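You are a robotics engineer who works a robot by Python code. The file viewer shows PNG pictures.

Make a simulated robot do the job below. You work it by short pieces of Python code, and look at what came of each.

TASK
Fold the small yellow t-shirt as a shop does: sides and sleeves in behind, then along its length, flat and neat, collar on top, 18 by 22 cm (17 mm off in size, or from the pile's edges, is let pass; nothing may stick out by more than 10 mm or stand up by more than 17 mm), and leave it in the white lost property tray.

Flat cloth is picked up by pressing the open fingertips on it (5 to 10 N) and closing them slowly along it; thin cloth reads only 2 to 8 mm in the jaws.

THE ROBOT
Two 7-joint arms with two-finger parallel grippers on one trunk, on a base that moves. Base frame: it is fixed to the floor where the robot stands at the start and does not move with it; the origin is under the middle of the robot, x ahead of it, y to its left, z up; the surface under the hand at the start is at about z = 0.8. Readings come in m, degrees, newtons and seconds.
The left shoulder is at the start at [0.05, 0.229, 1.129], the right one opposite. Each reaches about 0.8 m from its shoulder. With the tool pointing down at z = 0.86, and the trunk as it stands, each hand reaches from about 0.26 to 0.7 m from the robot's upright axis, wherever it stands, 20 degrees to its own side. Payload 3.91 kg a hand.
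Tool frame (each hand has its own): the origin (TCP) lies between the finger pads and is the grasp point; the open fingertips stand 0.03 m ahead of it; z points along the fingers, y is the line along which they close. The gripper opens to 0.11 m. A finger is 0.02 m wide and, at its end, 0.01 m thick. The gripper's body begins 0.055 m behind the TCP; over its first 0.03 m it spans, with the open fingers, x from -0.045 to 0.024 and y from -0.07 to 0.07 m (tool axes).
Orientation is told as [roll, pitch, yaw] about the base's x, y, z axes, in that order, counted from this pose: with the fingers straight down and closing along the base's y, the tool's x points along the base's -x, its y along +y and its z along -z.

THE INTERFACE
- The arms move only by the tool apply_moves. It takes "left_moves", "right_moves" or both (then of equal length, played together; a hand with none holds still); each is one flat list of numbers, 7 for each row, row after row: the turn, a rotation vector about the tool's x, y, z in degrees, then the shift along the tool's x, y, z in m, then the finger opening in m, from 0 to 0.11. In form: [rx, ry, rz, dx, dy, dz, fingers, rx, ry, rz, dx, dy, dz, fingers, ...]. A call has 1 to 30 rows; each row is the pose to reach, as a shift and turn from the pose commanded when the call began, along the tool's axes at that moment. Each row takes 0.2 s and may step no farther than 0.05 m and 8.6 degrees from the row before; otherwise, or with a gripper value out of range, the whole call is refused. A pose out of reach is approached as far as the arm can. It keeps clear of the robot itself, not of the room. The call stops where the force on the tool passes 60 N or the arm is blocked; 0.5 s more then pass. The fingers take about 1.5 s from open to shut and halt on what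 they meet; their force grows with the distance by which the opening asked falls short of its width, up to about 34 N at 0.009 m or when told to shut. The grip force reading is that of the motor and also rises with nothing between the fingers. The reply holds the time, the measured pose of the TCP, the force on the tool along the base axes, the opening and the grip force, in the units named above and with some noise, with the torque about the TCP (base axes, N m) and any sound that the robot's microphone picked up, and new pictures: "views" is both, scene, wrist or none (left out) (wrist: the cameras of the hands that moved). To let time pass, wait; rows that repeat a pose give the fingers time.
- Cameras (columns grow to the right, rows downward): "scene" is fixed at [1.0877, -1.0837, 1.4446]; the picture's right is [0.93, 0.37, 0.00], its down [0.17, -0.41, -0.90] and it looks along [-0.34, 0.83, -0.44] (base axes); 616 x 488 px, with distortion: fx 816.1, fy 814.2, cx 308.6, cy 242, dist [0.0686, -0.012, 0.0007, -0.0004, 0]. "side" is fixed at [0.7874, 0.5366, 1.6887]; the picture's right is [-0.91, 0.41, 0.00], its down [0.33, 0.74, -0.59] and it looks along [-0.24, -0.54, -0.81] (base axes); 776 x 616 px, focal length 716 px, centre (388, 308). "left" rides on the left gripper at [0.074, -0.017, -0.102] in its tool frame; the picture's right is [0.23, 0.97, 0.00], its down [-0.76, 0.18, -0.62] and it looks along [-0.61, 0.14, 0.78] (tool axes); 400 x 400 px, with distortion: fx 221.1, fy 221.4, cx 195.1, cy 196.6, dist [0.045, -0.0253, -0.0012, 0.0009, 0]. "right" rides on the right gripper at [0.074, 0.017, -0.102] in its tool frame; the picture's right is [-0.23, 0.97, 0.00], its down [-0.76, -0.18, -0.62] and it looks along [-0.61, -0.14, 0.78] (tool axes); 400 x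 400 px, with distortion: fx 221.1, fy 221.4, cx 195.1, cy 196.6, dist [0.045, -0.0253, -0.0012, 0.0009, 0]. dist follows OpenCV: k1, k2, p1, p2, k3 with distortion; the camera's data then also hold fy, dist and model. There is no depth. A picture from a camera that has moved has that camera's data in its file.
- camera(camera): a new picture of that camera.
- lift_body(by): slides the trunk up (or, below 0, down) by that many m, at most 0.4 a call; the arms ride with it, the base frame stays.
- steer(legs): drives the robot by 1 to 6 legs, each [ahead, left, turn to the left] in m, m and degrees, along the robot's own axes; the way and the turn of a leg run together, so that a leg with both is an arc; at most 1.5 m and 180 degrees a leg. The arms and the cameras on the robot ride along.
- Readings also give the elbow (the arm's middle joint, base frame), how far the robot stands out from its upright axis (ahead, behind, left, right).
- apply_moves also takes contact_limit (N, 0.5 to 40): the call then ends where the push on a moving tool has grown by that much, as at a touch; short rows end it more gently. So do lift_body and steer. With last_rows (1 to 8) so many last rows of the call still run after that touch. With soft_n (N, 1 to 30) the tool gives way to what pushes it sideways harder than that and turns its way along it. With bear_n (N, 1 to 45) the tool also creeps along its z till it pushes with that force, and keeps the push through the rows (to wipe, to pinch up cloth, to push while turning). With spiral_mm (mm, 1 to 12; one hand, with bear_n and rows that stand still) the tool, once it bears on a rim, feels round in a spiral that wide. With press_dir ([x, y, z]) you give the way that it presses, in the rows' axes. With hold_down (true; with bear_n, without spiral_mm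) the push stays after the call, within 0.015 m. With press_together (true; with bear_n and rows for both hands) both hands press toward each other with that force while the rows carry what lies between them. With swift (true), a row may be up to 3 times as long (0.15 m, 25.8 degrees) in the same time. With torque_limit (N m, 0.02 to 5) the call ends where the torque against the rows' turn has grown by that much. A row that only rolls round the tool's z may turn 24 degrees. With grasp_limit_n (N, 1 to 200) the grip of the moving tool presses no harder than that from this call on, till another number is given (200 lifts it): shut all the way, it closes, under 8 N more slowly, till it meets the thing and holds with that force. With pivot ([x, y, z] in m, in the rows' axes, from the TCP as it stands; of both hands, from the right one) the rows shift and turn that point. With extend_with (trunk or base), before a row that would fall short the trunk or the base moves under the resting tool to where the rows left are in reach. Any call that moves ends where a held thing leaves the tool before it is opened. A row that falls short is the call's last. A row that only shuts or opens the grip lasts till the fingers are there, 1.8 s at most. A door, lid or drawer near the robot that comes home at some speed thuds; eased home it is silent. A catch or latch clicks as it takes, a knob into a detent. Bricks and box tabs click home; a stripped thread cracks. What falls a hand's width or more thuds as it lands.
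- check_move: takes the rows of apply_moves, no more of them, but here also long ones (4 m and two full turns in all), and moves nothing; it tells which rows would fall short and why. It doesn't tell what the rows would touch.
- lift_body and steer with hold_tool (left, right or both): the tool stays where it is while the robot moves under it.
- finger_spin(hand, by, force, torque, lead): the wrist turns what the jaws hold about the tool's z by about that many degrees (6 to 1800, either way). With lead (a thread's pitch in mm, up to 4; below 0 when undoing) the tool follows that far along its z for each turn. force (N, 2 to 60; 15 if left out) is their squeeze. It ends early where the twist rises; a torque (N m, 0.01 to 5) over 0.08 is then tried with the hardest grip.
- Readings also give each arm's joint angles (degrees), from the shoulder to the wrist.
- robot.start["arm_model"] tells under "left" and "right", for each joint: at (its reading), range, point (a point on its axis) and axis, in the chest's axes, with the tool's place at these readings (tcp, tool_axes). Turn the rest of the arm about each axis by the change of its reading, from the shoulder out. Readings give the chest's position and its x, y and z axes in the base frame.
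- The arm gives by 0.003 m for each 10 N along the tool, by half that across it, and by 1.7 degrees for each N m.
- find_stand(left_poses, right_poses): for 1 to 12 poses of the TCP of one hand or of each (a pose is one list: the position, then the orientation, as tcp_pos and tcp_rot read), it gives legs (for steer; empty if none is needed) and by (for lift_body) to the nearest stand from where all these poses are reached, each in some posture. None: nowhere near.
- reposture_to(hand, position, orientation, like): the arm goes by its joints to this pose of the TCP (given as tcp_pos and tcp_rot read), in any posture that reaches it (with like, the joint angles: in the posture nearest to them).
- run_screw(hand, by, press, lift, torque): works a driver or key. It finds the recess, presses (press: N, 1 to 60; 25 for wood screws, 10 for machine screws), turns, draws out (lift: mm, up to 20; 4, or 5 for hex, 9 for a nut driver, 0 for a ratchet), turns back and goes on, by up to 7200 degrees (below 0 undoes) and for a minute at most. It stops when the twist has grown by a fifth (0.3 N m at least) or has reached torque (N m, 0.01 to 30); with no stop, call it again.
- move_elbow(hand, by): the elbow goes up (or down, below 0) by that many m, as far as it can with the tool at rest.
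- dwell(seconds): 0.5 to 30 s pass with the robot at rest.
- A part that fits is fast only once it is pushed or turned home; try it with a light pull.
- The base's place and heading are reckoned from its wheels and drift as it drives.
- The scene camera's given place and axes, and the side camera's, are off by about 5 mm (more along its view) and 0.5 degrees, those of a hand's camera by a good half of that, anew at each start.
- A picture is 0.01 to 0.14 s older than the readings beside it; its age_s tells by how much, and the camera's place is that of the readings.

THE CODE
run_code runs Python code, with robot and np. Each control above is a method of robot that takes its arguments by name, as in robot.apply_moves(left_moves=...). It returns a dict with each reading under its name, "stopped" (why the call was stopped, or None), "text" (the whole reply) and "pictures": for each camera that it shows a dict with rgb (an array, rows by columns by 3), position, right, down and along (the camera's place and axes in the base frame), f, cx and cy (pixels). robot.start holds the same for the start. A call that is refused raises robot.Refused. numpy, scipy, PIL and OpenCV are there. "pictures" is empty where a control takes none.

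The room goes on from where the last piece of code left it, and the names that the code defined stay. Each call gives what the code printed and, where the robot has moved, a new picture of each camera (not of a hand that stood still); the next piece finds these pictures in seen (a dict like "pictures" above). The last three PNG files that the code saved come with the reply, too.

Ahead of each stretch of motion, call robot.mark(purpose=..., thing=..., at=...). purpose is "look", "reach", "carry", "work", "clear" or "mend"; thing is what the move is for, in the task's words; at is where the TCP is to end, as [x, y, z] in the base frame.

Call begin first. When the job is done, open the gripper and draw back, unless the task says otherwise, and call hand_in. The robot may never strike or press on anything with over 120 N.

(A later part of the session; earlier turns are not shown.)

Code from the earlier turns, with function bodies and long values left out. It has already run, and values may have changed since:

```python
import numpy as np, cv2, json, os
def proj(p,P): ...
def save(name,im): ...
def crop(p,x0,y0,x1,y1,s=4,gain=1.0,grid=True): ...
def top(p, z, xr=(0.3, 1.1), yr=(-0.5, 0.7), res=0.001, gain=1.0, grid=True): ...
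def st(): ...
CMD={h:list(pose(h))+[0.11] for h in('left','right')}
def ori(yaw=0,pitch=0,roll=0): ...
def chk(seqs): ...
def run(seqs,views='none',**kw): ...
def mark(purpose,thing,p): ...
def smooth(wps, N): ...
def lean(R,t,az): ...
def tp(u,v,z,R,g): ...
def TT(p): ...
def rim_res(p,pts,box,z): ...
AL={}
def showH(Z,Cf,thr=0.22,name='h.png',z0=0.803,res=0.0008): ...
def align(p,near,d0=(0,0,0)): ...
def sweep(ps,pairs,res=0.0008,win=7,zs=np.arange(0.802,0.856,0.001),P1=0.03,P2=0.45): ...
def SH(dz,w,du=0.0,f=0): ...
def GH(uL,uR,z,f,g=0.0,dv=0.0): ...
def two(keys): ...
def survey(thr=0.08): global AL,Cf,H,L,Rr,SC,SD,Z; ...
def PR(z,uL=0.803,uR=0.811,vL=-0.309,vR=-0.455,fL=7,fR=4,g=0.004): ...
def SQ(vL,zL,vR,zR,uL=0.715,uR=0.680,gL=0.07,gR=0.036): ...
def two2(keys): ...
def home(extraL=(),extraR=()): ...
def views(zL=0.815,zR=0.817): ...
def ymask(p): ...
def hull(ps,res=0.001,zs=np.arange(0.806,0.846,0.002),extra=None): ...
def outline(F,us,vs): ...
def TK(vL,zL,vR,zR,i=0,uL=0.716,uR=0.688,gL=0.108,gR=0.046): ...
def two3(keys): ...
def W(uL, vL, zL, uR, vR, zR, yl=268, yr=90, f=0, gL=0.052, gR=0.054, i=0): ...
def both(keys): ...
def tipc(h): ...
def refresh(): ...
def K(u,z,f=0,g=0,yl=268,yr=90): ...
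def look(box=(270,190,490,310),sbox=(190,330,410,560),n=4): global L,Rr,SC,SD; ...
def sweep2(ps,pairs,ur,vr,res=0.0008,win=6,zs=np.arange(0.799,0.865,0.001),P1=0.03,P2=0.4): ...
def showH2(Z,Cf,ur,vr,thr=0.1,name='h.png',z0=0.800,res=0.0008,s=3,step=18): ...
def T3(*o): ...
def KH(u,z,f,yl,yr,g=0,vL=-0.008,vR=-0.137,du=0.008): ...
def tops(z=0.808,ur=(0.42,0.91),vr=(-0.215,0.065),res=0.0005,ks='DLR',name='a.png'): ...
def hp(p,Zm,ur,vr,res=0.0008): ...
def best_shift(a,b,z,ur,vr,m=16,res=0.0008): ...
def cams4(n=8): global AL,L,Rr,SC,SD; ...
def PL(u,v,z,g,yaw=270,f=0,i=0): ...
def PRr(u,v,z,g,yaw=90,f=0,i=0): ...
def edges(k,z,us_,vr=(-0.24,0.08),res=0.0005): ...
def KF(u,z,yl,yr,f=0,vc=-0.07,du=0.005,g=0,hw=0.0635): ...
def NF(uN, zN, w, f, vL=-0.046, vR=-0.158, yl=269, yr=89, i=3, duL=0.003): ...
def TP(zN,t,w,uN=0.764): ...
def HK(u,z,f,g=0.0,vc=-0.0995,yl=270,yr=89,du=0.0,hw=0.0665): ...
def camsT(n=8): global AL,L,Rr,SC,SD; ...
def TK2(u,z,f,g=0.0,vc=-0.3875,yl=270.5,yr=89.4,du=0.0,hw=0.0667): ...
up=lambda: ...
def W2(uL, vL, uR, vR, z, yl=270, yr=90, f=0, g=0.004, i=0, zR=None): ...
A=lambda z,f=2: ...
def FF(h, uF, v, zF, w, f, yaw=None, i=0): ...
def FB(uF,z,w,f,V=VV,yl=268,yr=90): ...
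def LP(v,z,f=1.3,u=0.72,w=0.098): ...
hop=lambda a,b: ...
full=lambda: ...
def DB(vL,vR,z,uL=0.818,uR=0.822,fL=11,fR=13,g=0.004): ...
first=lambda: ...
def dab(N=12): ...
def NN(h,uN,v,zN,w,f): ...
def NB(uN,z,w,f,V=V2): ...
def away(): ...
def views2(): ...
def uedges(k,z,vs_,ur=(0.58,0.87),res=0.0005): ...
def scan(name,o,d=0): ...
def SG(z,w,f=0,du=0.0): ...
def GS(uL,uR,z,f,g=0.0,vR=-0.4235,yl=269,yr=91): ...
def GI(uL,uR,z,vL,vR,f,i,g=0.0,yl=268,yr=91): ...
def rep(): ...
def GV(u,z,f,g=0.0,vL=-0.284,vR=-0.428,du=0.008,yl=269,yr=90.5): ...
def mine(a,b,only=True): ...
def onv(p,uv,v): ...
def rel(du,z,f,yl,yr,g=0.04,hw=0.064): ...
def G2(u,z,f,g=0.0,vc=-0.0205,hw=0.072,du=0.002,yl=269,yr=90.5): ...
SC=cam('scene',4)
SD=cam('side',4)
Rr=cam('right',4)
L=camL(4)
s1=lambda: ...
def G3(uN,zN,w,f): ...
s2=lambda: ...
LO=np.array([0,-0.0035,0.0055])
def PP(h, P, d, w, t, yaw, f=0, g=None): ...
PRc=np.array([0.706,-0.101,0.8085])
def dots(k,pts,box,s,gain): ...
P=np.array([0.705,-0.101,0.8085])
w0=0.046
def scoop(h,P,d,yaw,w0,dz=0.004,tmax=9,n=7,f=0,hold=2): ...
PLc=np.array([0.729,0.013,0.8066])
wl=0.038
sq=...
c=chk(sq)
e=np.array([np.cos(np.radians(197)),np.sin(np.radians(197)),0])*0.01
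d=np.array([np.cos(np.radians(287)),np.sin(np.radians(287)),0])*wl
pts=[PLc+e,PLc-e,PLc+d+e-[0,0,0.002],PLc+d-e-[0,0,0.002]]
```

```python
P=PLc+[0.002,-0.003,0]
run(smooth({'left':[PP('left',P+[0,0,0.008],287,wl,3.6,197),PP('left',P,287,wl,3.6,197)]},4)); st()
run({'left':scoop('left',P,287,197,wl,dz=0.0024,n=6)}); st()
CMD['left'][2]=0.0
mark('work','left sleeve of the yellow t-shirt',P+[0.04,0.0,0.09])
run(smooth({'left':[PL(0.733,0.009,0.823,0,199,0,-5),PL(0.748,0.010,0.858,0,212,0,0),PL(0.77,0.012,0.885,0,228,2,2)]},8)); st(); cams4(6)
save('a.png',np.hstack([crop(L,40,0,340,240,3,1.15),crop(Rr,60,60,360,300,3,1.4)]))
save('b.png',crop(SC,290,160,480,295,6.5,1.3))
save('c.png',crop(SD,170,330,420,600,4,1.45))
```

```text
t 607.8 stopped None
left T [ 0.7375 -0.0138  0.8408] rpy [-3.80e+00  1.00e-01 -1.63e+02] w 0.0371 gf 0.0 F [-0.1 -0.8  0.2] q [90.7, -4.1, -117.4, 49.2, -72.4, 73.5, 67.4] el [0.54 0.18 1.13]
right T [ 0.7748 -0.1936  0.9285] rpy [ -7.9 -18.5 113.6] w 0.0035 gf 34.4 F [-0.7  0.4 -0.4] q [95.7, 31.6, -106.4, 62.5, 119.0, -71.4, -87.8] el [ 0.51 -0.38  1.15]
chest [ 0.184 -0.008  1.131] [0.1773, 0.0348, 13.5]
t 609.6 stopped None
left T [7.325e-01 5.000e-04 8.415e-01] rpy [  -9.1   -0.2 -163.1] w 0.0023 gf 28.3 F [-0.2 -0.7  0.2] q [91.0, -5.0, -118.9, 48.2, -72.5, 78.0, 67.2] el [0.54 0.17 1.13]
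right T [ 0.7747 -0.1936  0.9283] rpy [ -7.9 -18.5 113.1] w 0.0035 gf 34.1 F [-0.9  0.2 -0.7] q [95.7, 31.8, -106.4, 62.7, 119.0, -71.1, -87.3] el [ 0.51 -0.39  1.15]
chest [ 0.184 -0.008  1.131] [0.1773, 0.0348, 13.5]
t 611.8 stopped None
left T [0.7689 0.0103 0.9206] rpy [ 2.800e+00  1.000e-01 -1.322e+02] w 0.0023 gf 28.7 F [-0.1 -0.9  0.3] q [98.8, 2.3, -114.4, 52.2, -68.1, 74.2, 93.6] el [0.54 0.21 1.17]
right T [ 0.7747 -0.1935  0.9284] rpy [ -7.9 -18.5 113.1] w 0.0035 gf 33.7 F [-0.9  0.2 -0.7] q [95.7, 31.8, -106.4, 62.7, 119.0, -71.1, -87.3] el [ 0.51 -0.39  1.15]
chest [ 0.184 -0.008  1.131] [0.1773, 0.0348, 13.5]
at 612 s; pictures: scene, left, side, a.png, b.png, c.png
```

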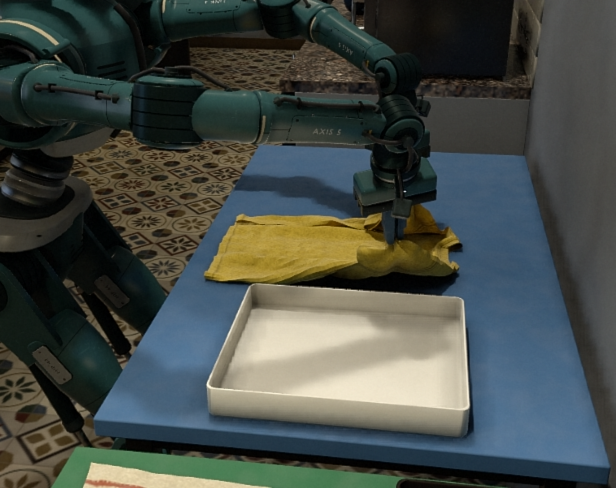

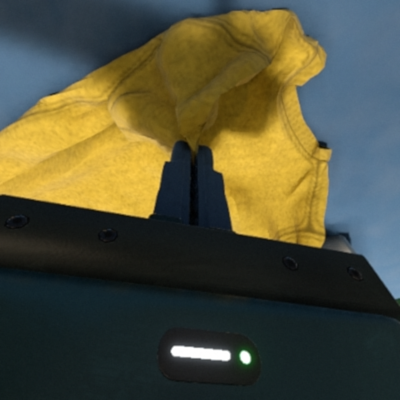

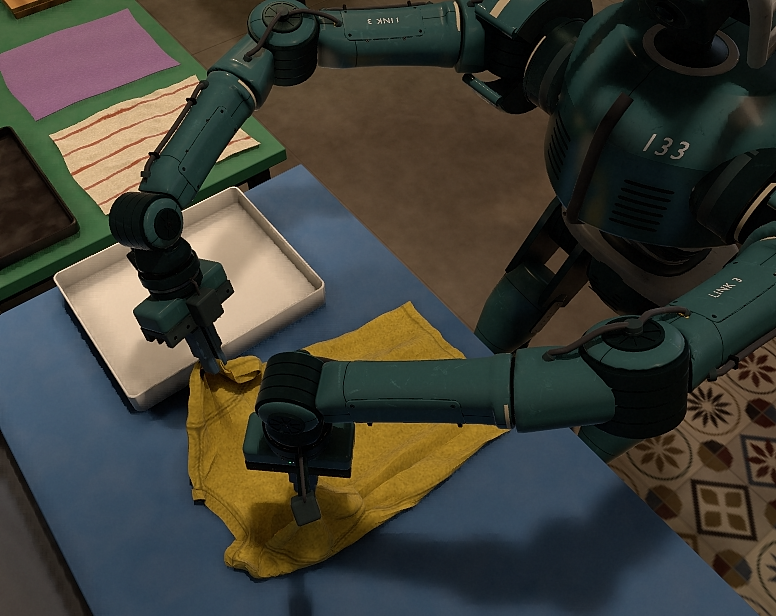

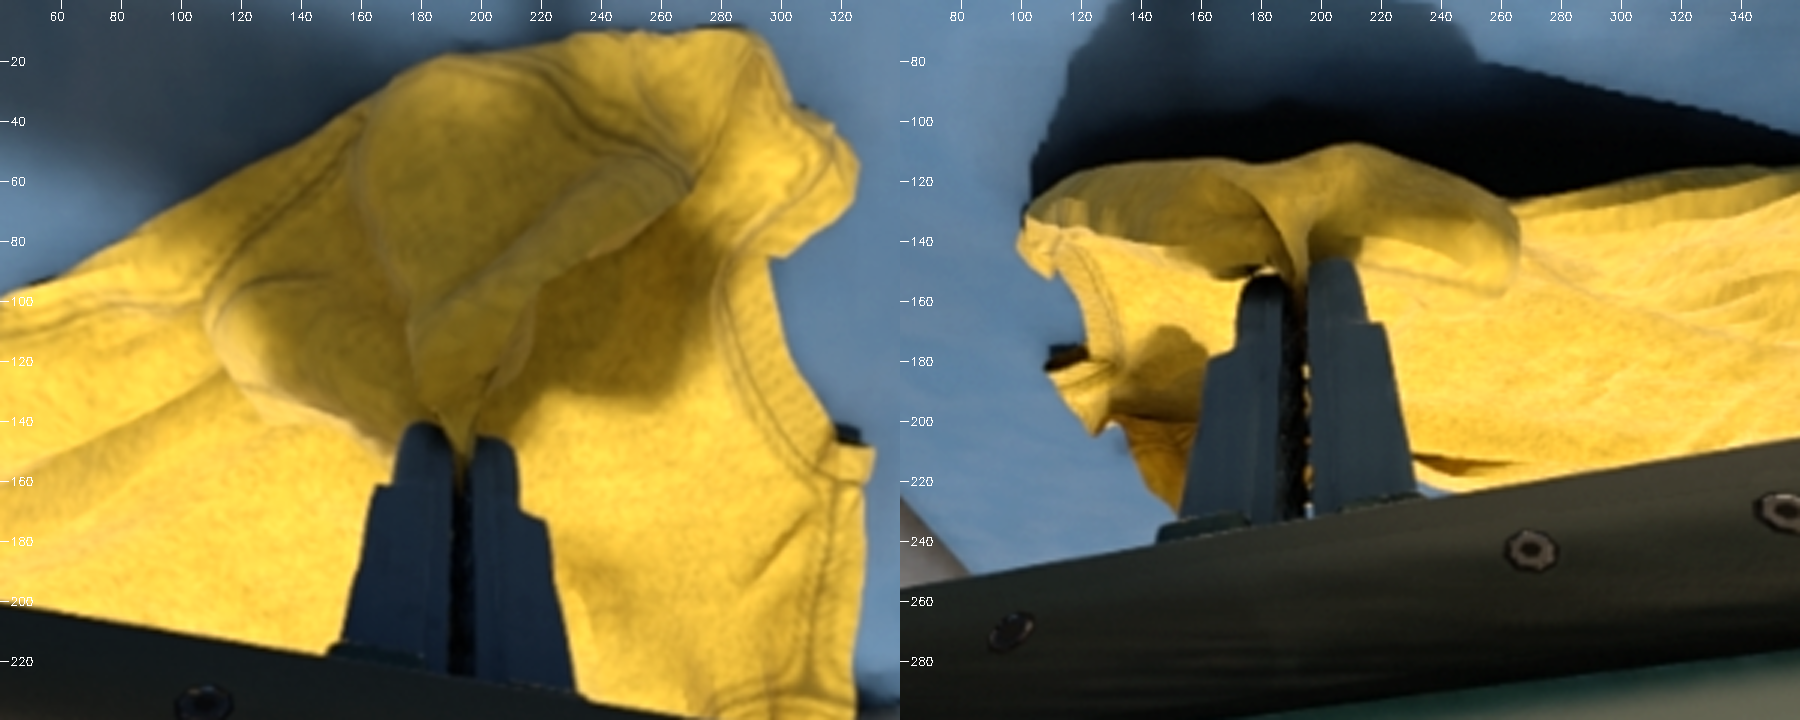

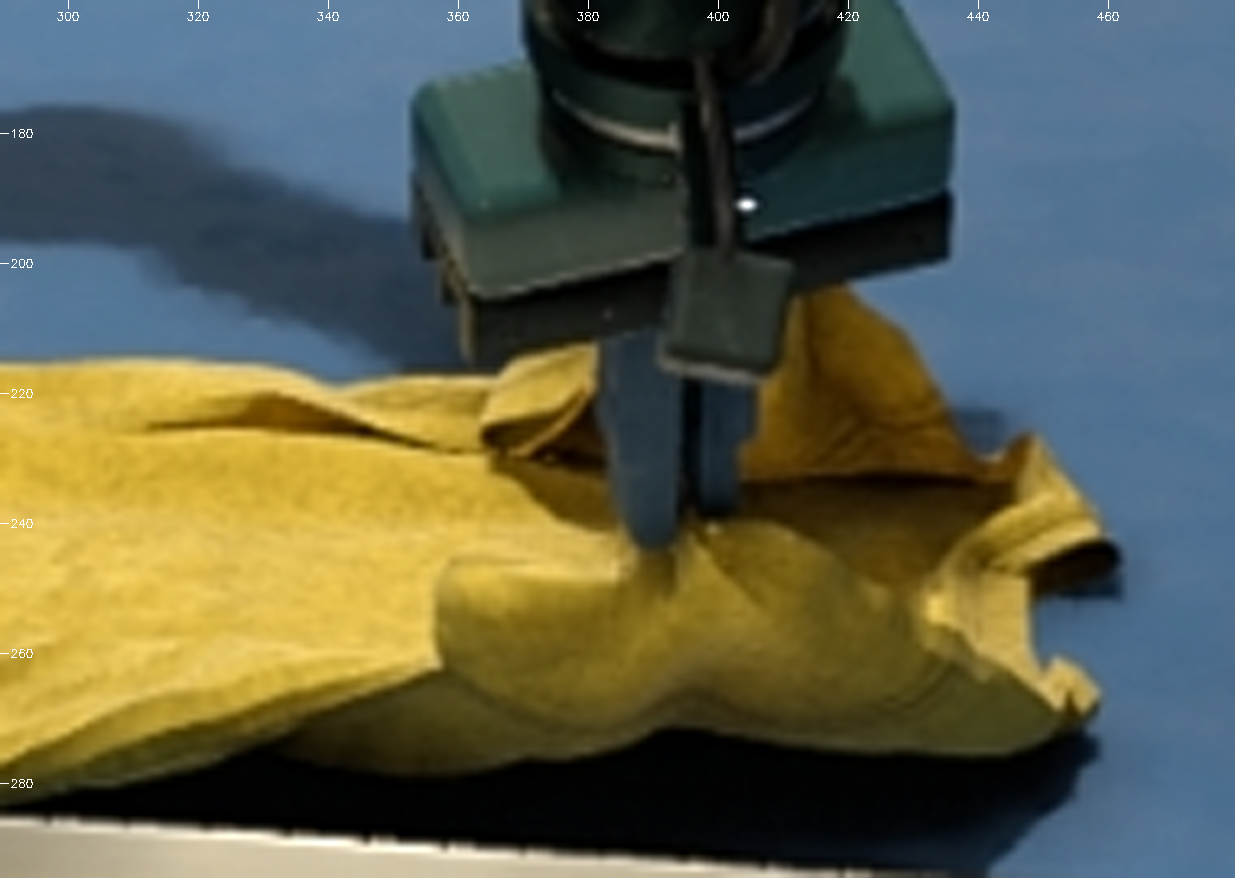

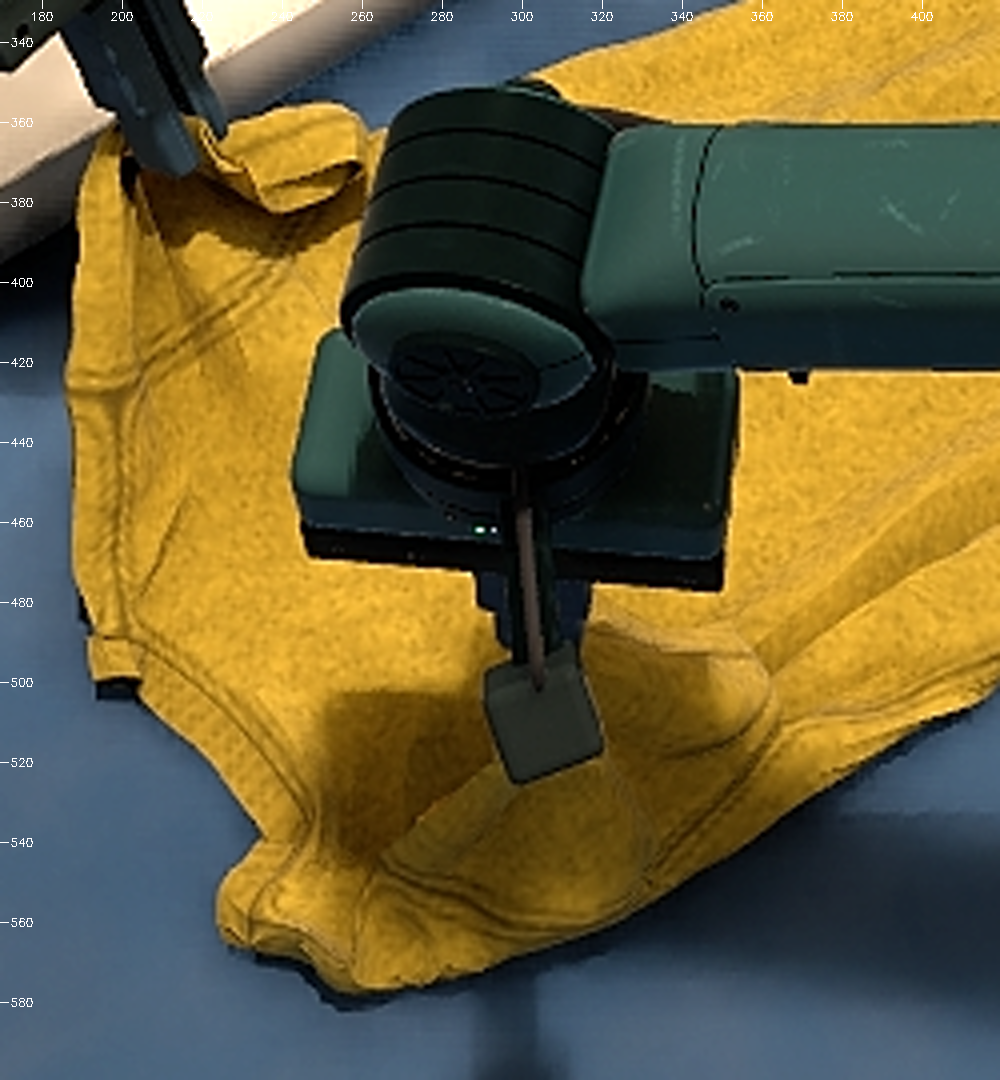

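```python
sq=smooth({'left':[PL(0.782,0.06,0.912,0,238,2,9),PL(0.785,0.105,0.908,0,246,1,16),PL(0.785,0.13,0.897,0,248,0,20)],
           'right':[PRr(0.777,-0.183,0.899,0,112,0,20),PRr(0.78,-0.183,0.898,0,112,0,20),PRr(0.783,-0.183,0.897,0,112,0,20)]},10)
c=chk(sq); print(c[:600]); assert 'every row' in c
mark('work','left sleeve of the yellow t-shirt, pull the shoulders straight',sq['left'][-1][0])
run(sq); st(); cams4(6)
save('a.png',np.hstack([crop(L,40,40,400,260,2.5,1.2),crop(Rr,0,40,360,260,2.5,1.4)]))
save('b.png',crop(SC,190,150,480,295,4.8,1.3))
save('c.png',top(AL['D'],0.804,(0.44,0.92),(-0.22,0.18),0.0005,1.4))
```

```text
every row is in reach
t 614.5 stopped None
left T [0.7847 0.1366 0.9308] rpy [   7.7  -18.2 -113.3] w 0.0023 gf 28.5 F [-0.6 -1.  -0.3] q [97.3, 25.7, -110.1, 59.1, -57.5, 69.5, 94.1] el [0.52 0.34 1.16]
right T [ 0.782  -0.1928  0.9248] rpy [ -7.9 -18.5 113.2] w 0.0035 gf 34.2 F [-0.8  0.4 -0.5] q [94.7, 30.2, -106.0, 59.6, 119.1, -71.6, -88.7] el [ 0.51 -0.38  1.15]
chest [ 0.184 -0.008  1.132] [0.1773, 0.0348, 13.5]
at 615 s; pictures: scene, right, left, side, a.png, b.png, c.png
```

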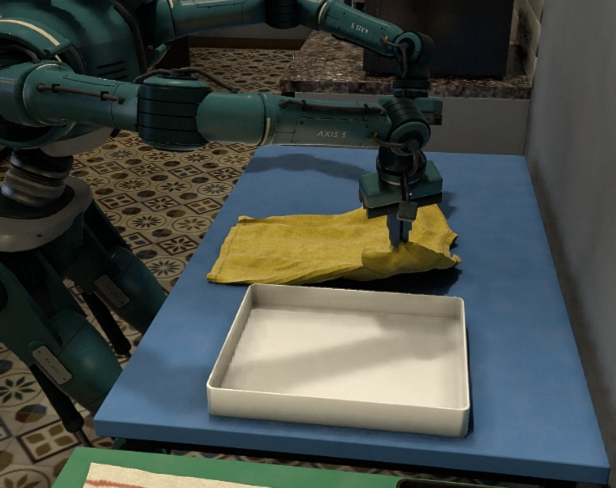

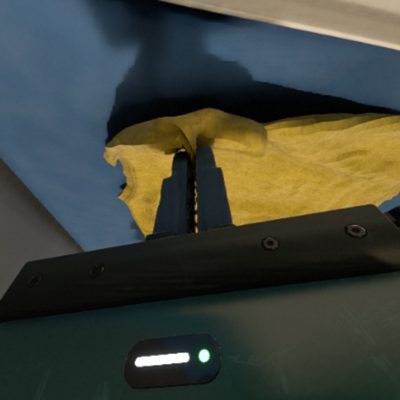

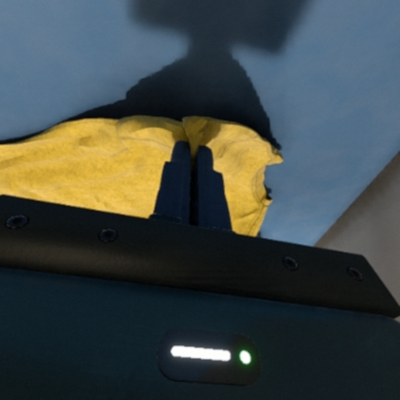

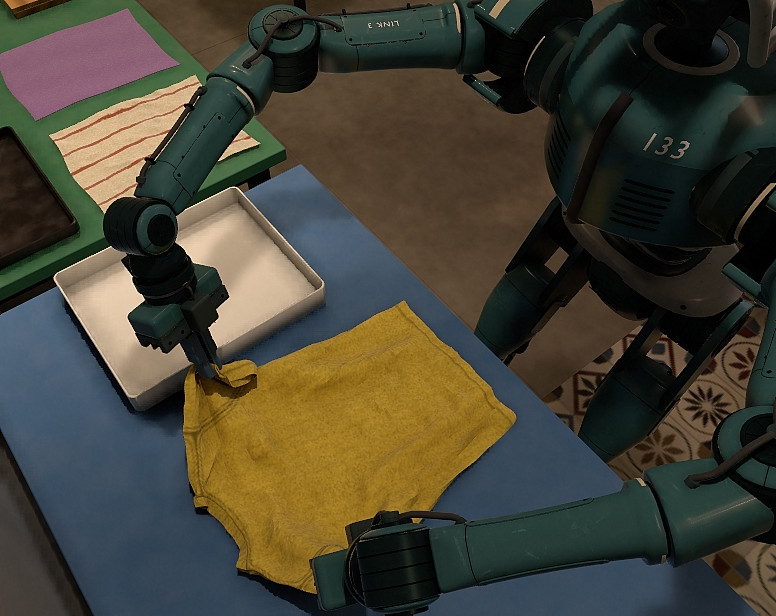

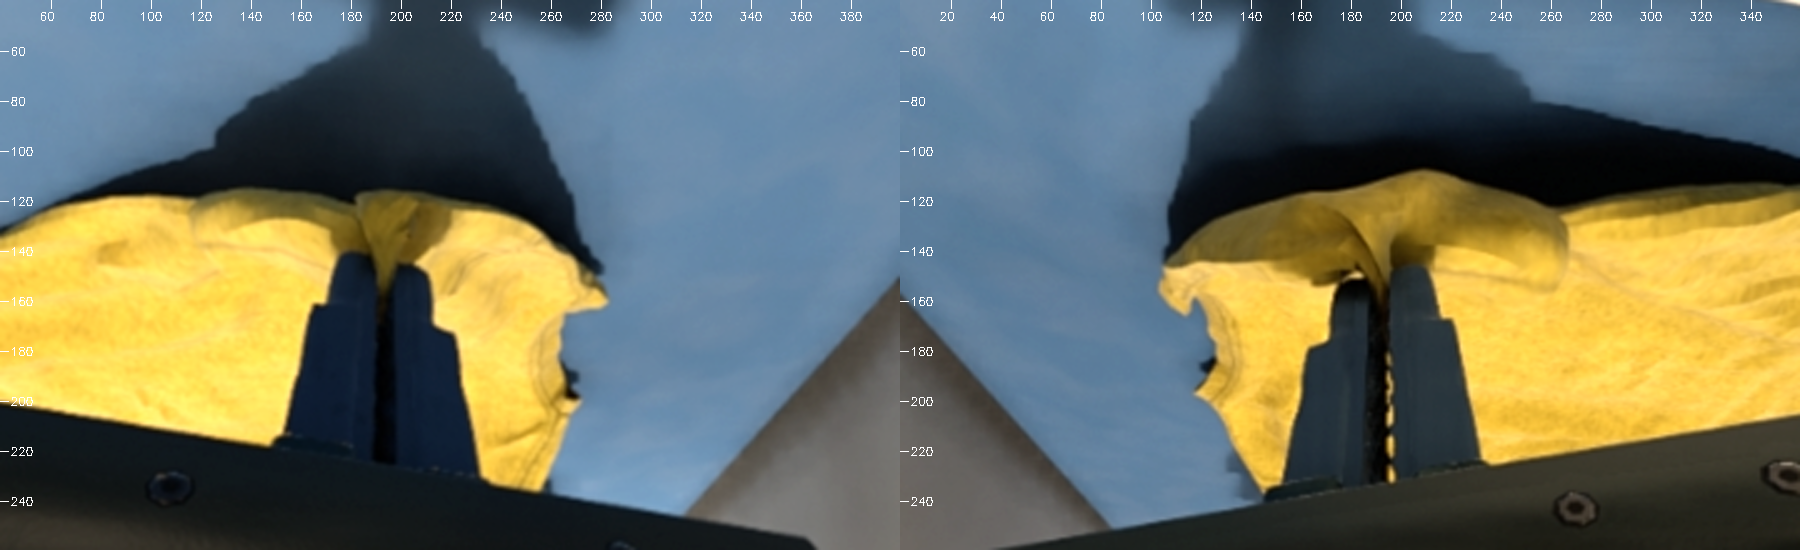

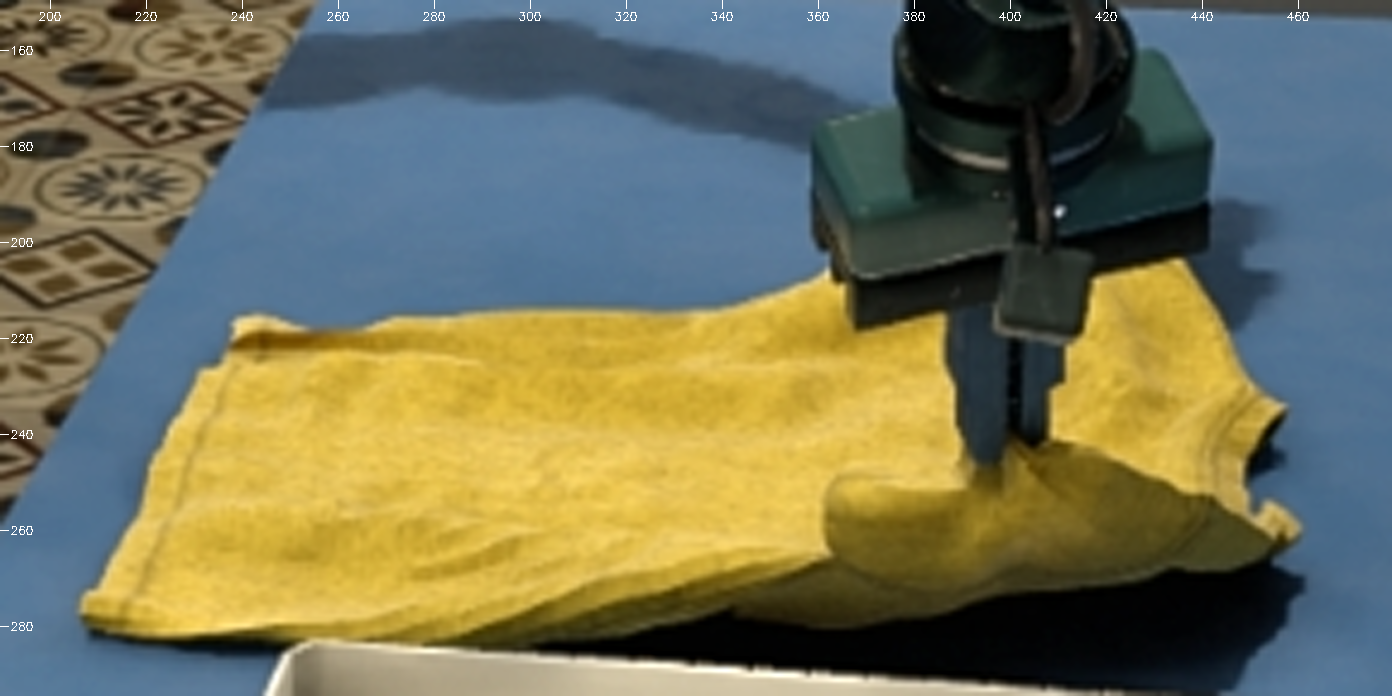

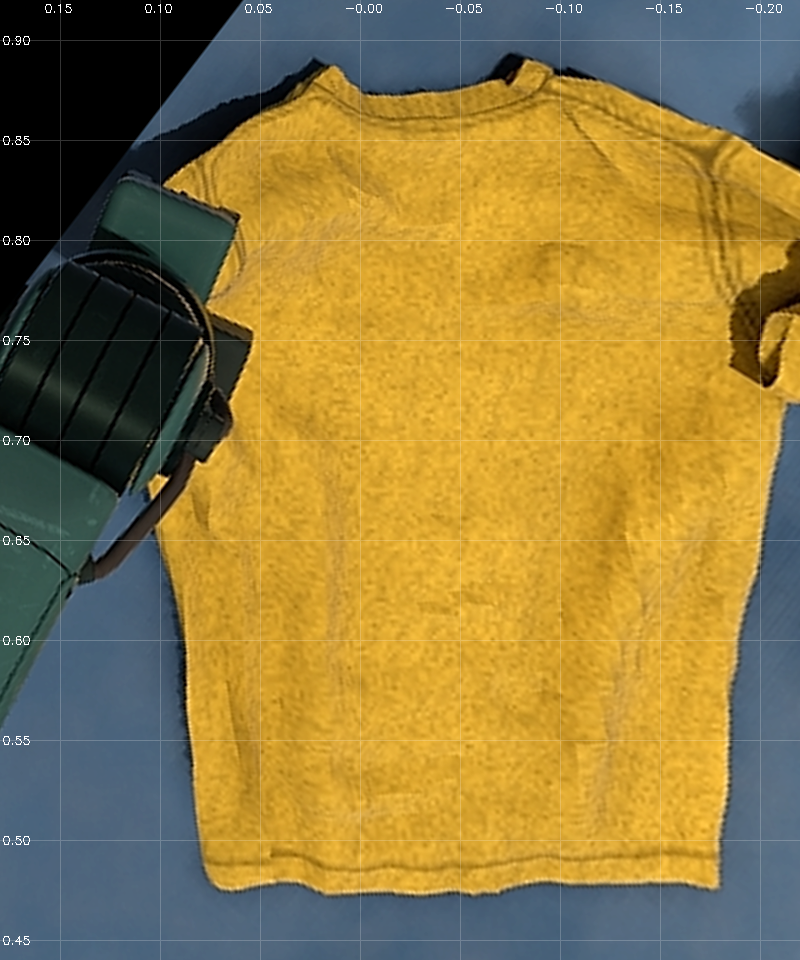

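```python
sq=smooth({'left':[PL(0.79,0.075,0.922,0,250,2,17),PL(0.795,0.005,0.915,0,252,4,14),PL(0.80,-0.052,0.875,0,253,6,12),PL(0.801,-0.074,0.84,0,253,7,12),PL(0.801,-0.081,0.818,0,253,7,12)],
           'right':[PRr(0.784,-0.187,0.894,0,111,0,20),PRr(0.786,-0.193,0.889,0,110,1,20),PRr(0.788,-0.2,0.883,0,109,2,21),PRr(0.789,-0.203,0.881,0,108,2,21),PRr(0.79,-0.205,0.88,0,108,2,21)]},16)
c=chk(sq); print(c[:600]); assert 'every row' in c
mark('work','left side and sleeve of the yellow t-shirt, fold in',sq['left'][-1][0])
run(sq); st(); cams4(8)
tops(0.807,(0.44,0.92),(-0.22,0.14),0.00058,'DLR')
save('b.png',crop(SC,190,170,480,295,4.8,1.3))
save('c.png',np.hstack([crop(L,0,0,400,240,2.3,1.15),crop(Rr,0,40,400,280,2.3,1.3)]))
```

```text
every row is in reach
t 618.5 stopped None
left T [ 0.7973 -0.078   0.8526] rpy [  10.5   -9.2 -108.5] w 0.0023 gf 28.5 F [-0.3 -0.4  0. ] q [85.2, -14.6, -114.1, 23.6, -64.8, 63.9, 107.5] el [0.53 0.12 1.1 ]
right T [ 0.7884 -0.2158  0.9082] rpy [ -8.9 -19.2 109.7] w 0.0035 gf 34.3 F [-0.7  0.3 -0.6] q [92.4, 32.4, -105.2, 58.4, 118.5, -69.4, -88.9] el [ 0.5  -0.39  1.14]
chest [ 0.184 -0.008  1.132] [0.1773, 0.0348, 13.5]
at 619 s; pictures: scene, right, left, side, a.png, b.png, c.png
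```

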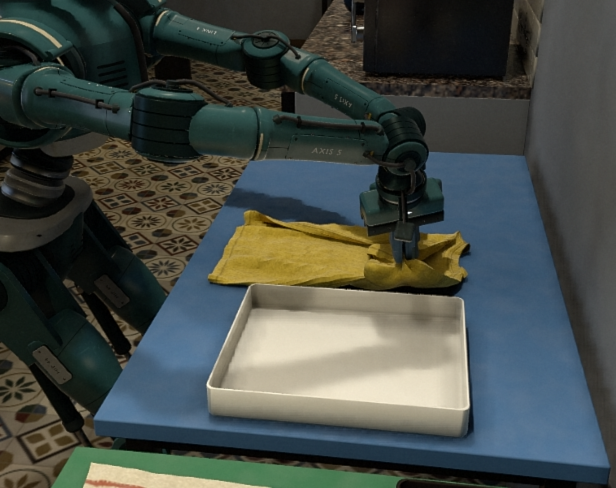

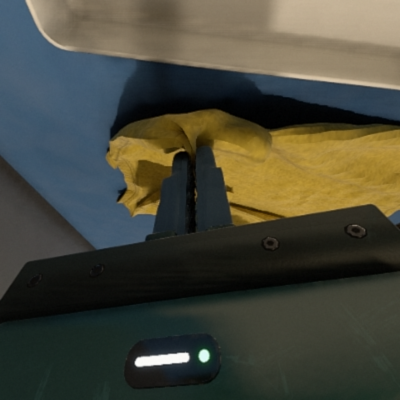

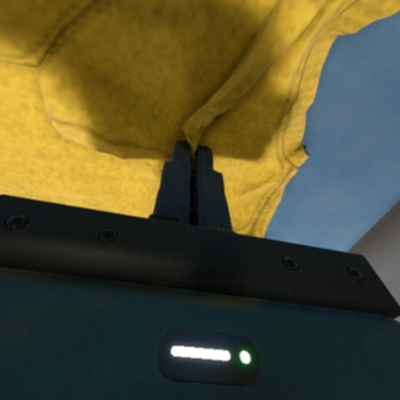

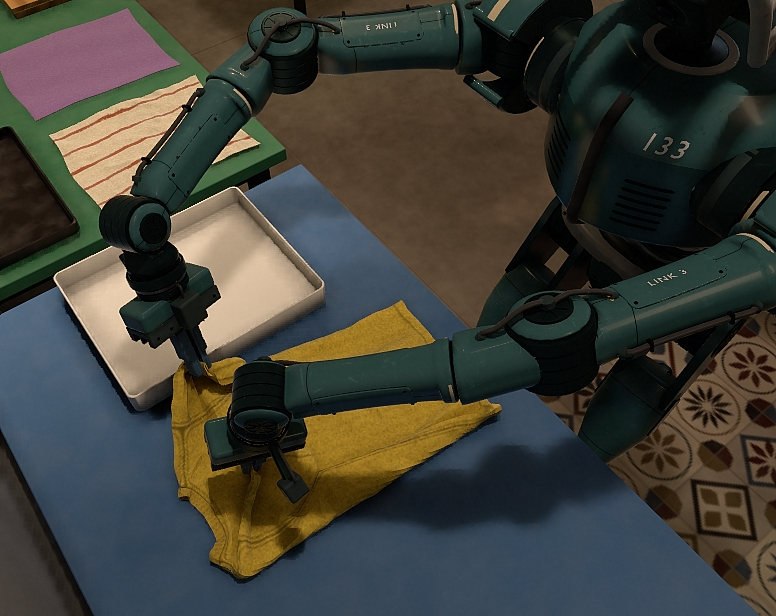

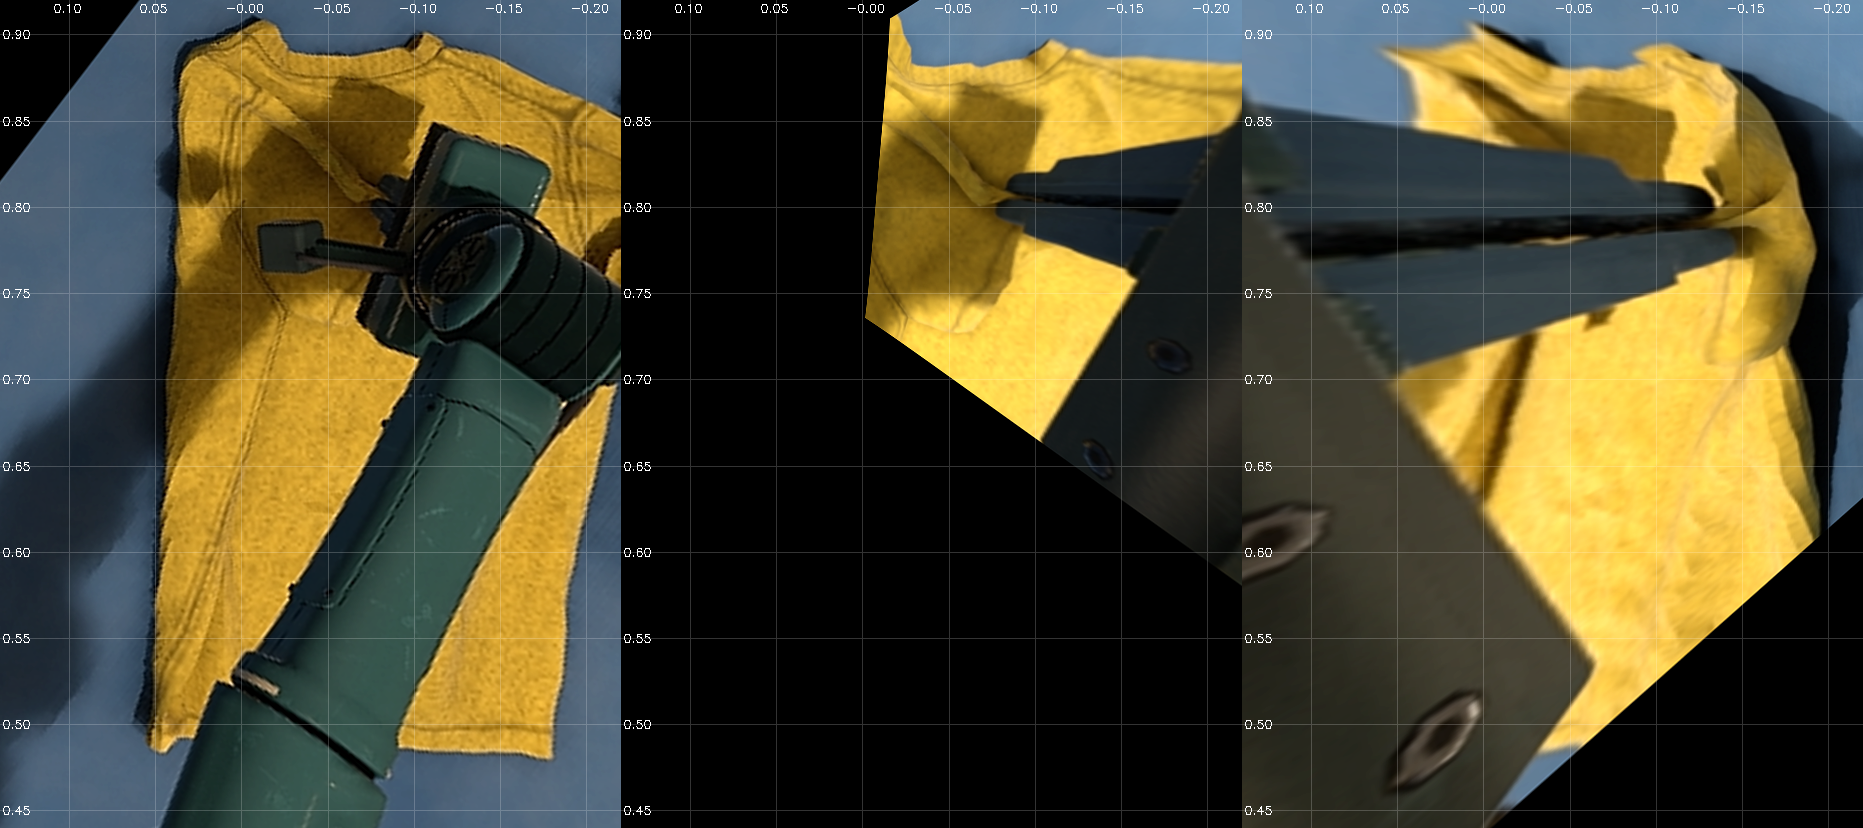

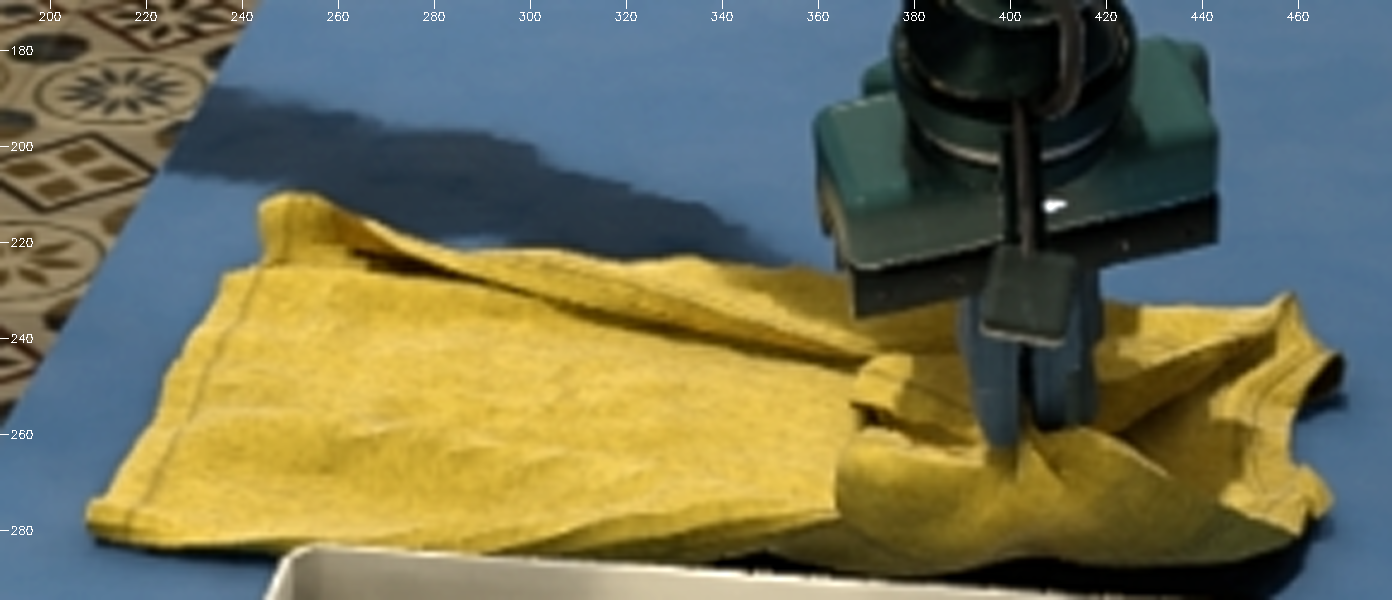

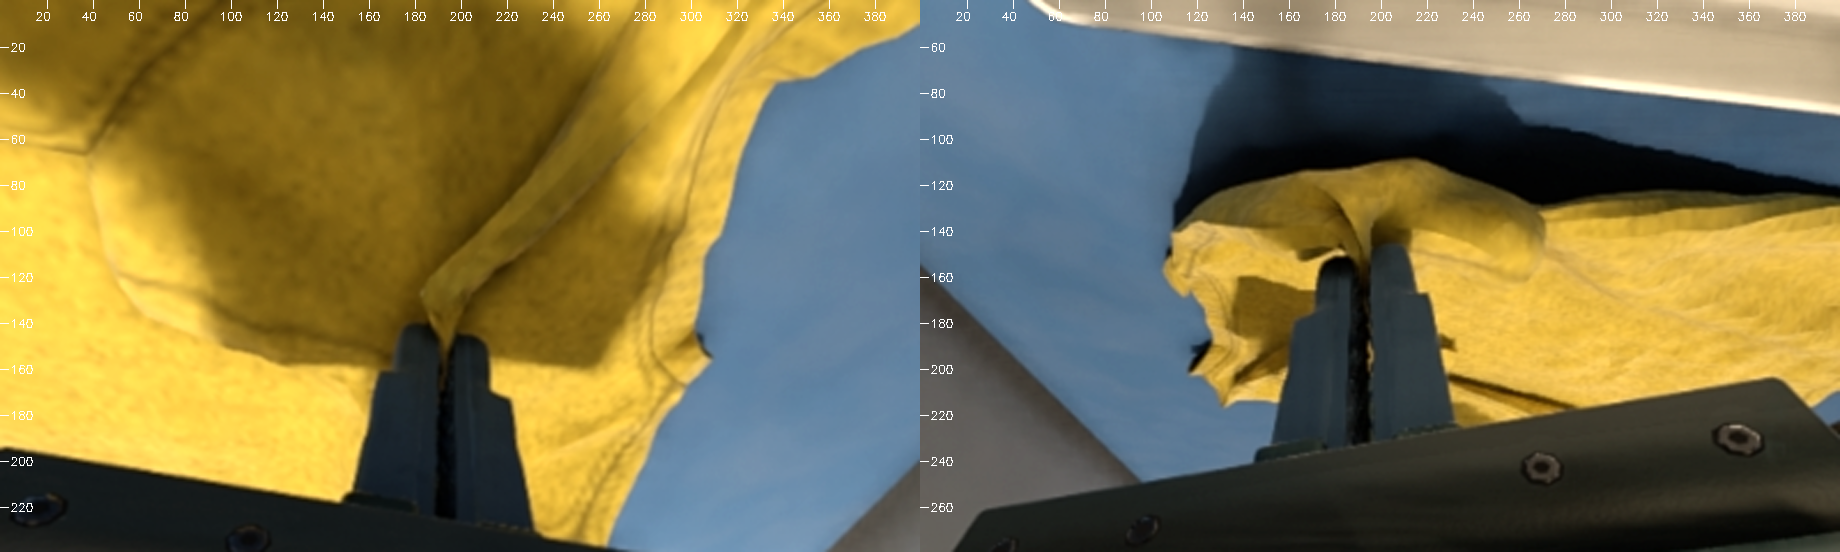

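```python
sq=smooth({'left':[PL(0.808,-0.092,0.818,0,255,8,13),PL(0.813,-0.101,0.813,0,257,9,14)],
           'right':[PRr(0.791,-0.203,0.881,0,107,2,22),PRr(0.792,-0.201,0.882,0,106,2,23)]},6)
c=chk(sq); print(c[:600]); assert 'every row' in c
mark('work','left side and sleeve of the yellow t-shirt, fold in',sq['left'][-1][0])
run(sq); st(); cams4(8)
tops(0.807,(0.44,0.92),(-0.22,0.10),0.00052,'DLR')
save('b.png',crop(SC,190,170,480,295,4.8,1.3))
```

```text
left hand would fall short: row 4, 5, 6 (row 4: joint 2 at its end (1 is at the shoulder); short by 0.006 m and 1.0 degrees; the last pose is in reach with the trunk moved by -0.05 m; with extend_with the robot looks for a place from which the rows are in reach)
Traceback (most recent call last):
  File "code254", line 3, in <module>
    c=chk(sq); print(c[:600]); assert 'every row' in c
                                      ^^^^^^^^^^^^^^^^
AssertionError
at 619 s; pictures: scene, side
```

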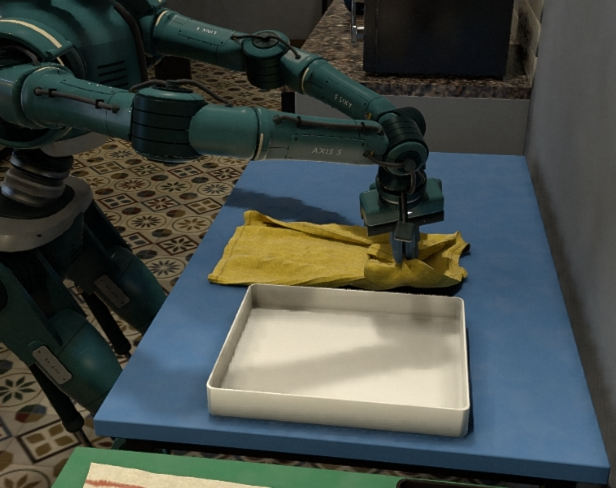

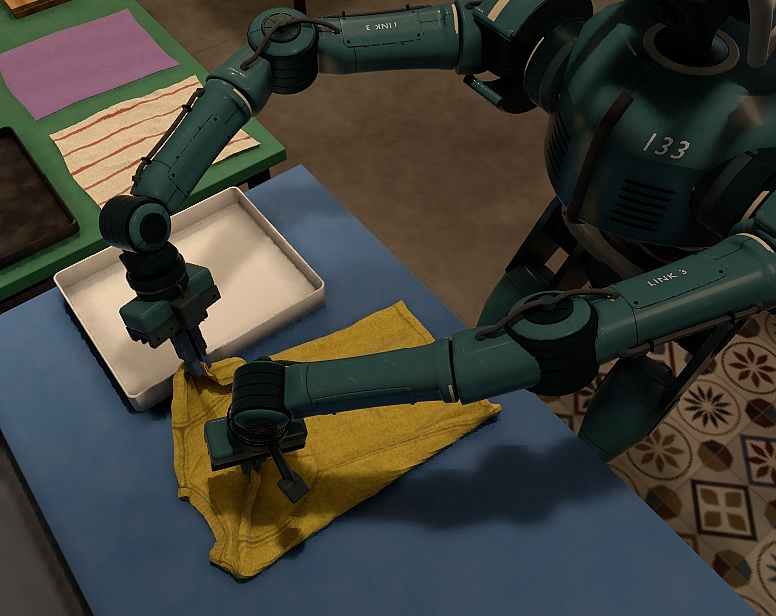

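```python
sq=smooth({'left':[PL(0.808,-0.092,0.818,0,255,10,16),PL(0.813,-0.101,0.8145,0,257,13,19)],
           'right':[PRr(0.791,-0.203,0.881,0,107,2,22),PRr(0.792,-0.201,0.882,0,106,2,23)]},6)
c=chk(sq); print(c[:600]); assert 'every row' in c
mark('work','left side and sleeve of the yellow t-shirt, fold in',sq['left'][-1][0])
run(sq); st(); cams4(8)
tops(0.807,(0.44,0.92),(-0.22,0.10),0.00052,'DLR')
save('b.png',crop(SC,190,170,480,295,4.8,1.3))
save('c.png',np.hstack([crop(L,0,0,400,240,2.3,1.15),crop(SD,160,400,400,600,2.76,1.4)]))
```

```text
every row is in reach
t 620.2 stopped None
left T [ 0.8067 -0.094   0.848 ] rpy [  17.4  -14.9 -107.4] w 0.0023 gf 28.2 F [-0.4 -0.7  0. ] q [85.0, -10.8, -113.2, 31.2, -65.6, 52.7, 112.4] el [0.53 0.14 1.1 ]
right T [ 0.7903 -0.2127  0.9093] rpy [ -8.4 -21.4 108. ] w 0.0035 gf 34.5 F [-0.9  0.3 -0.1] q [91.6, 32.0, -104.1, 56.7, 120.1, -70.0, -88.6] el [ 0.51 -0.39  1.13]
chest [ 0.184 -0.008  1.132] [0.1773, 0.0348, 13.5]
at 620 s; pictures: scene, right, left, side, a.png, b.png, c.png
```

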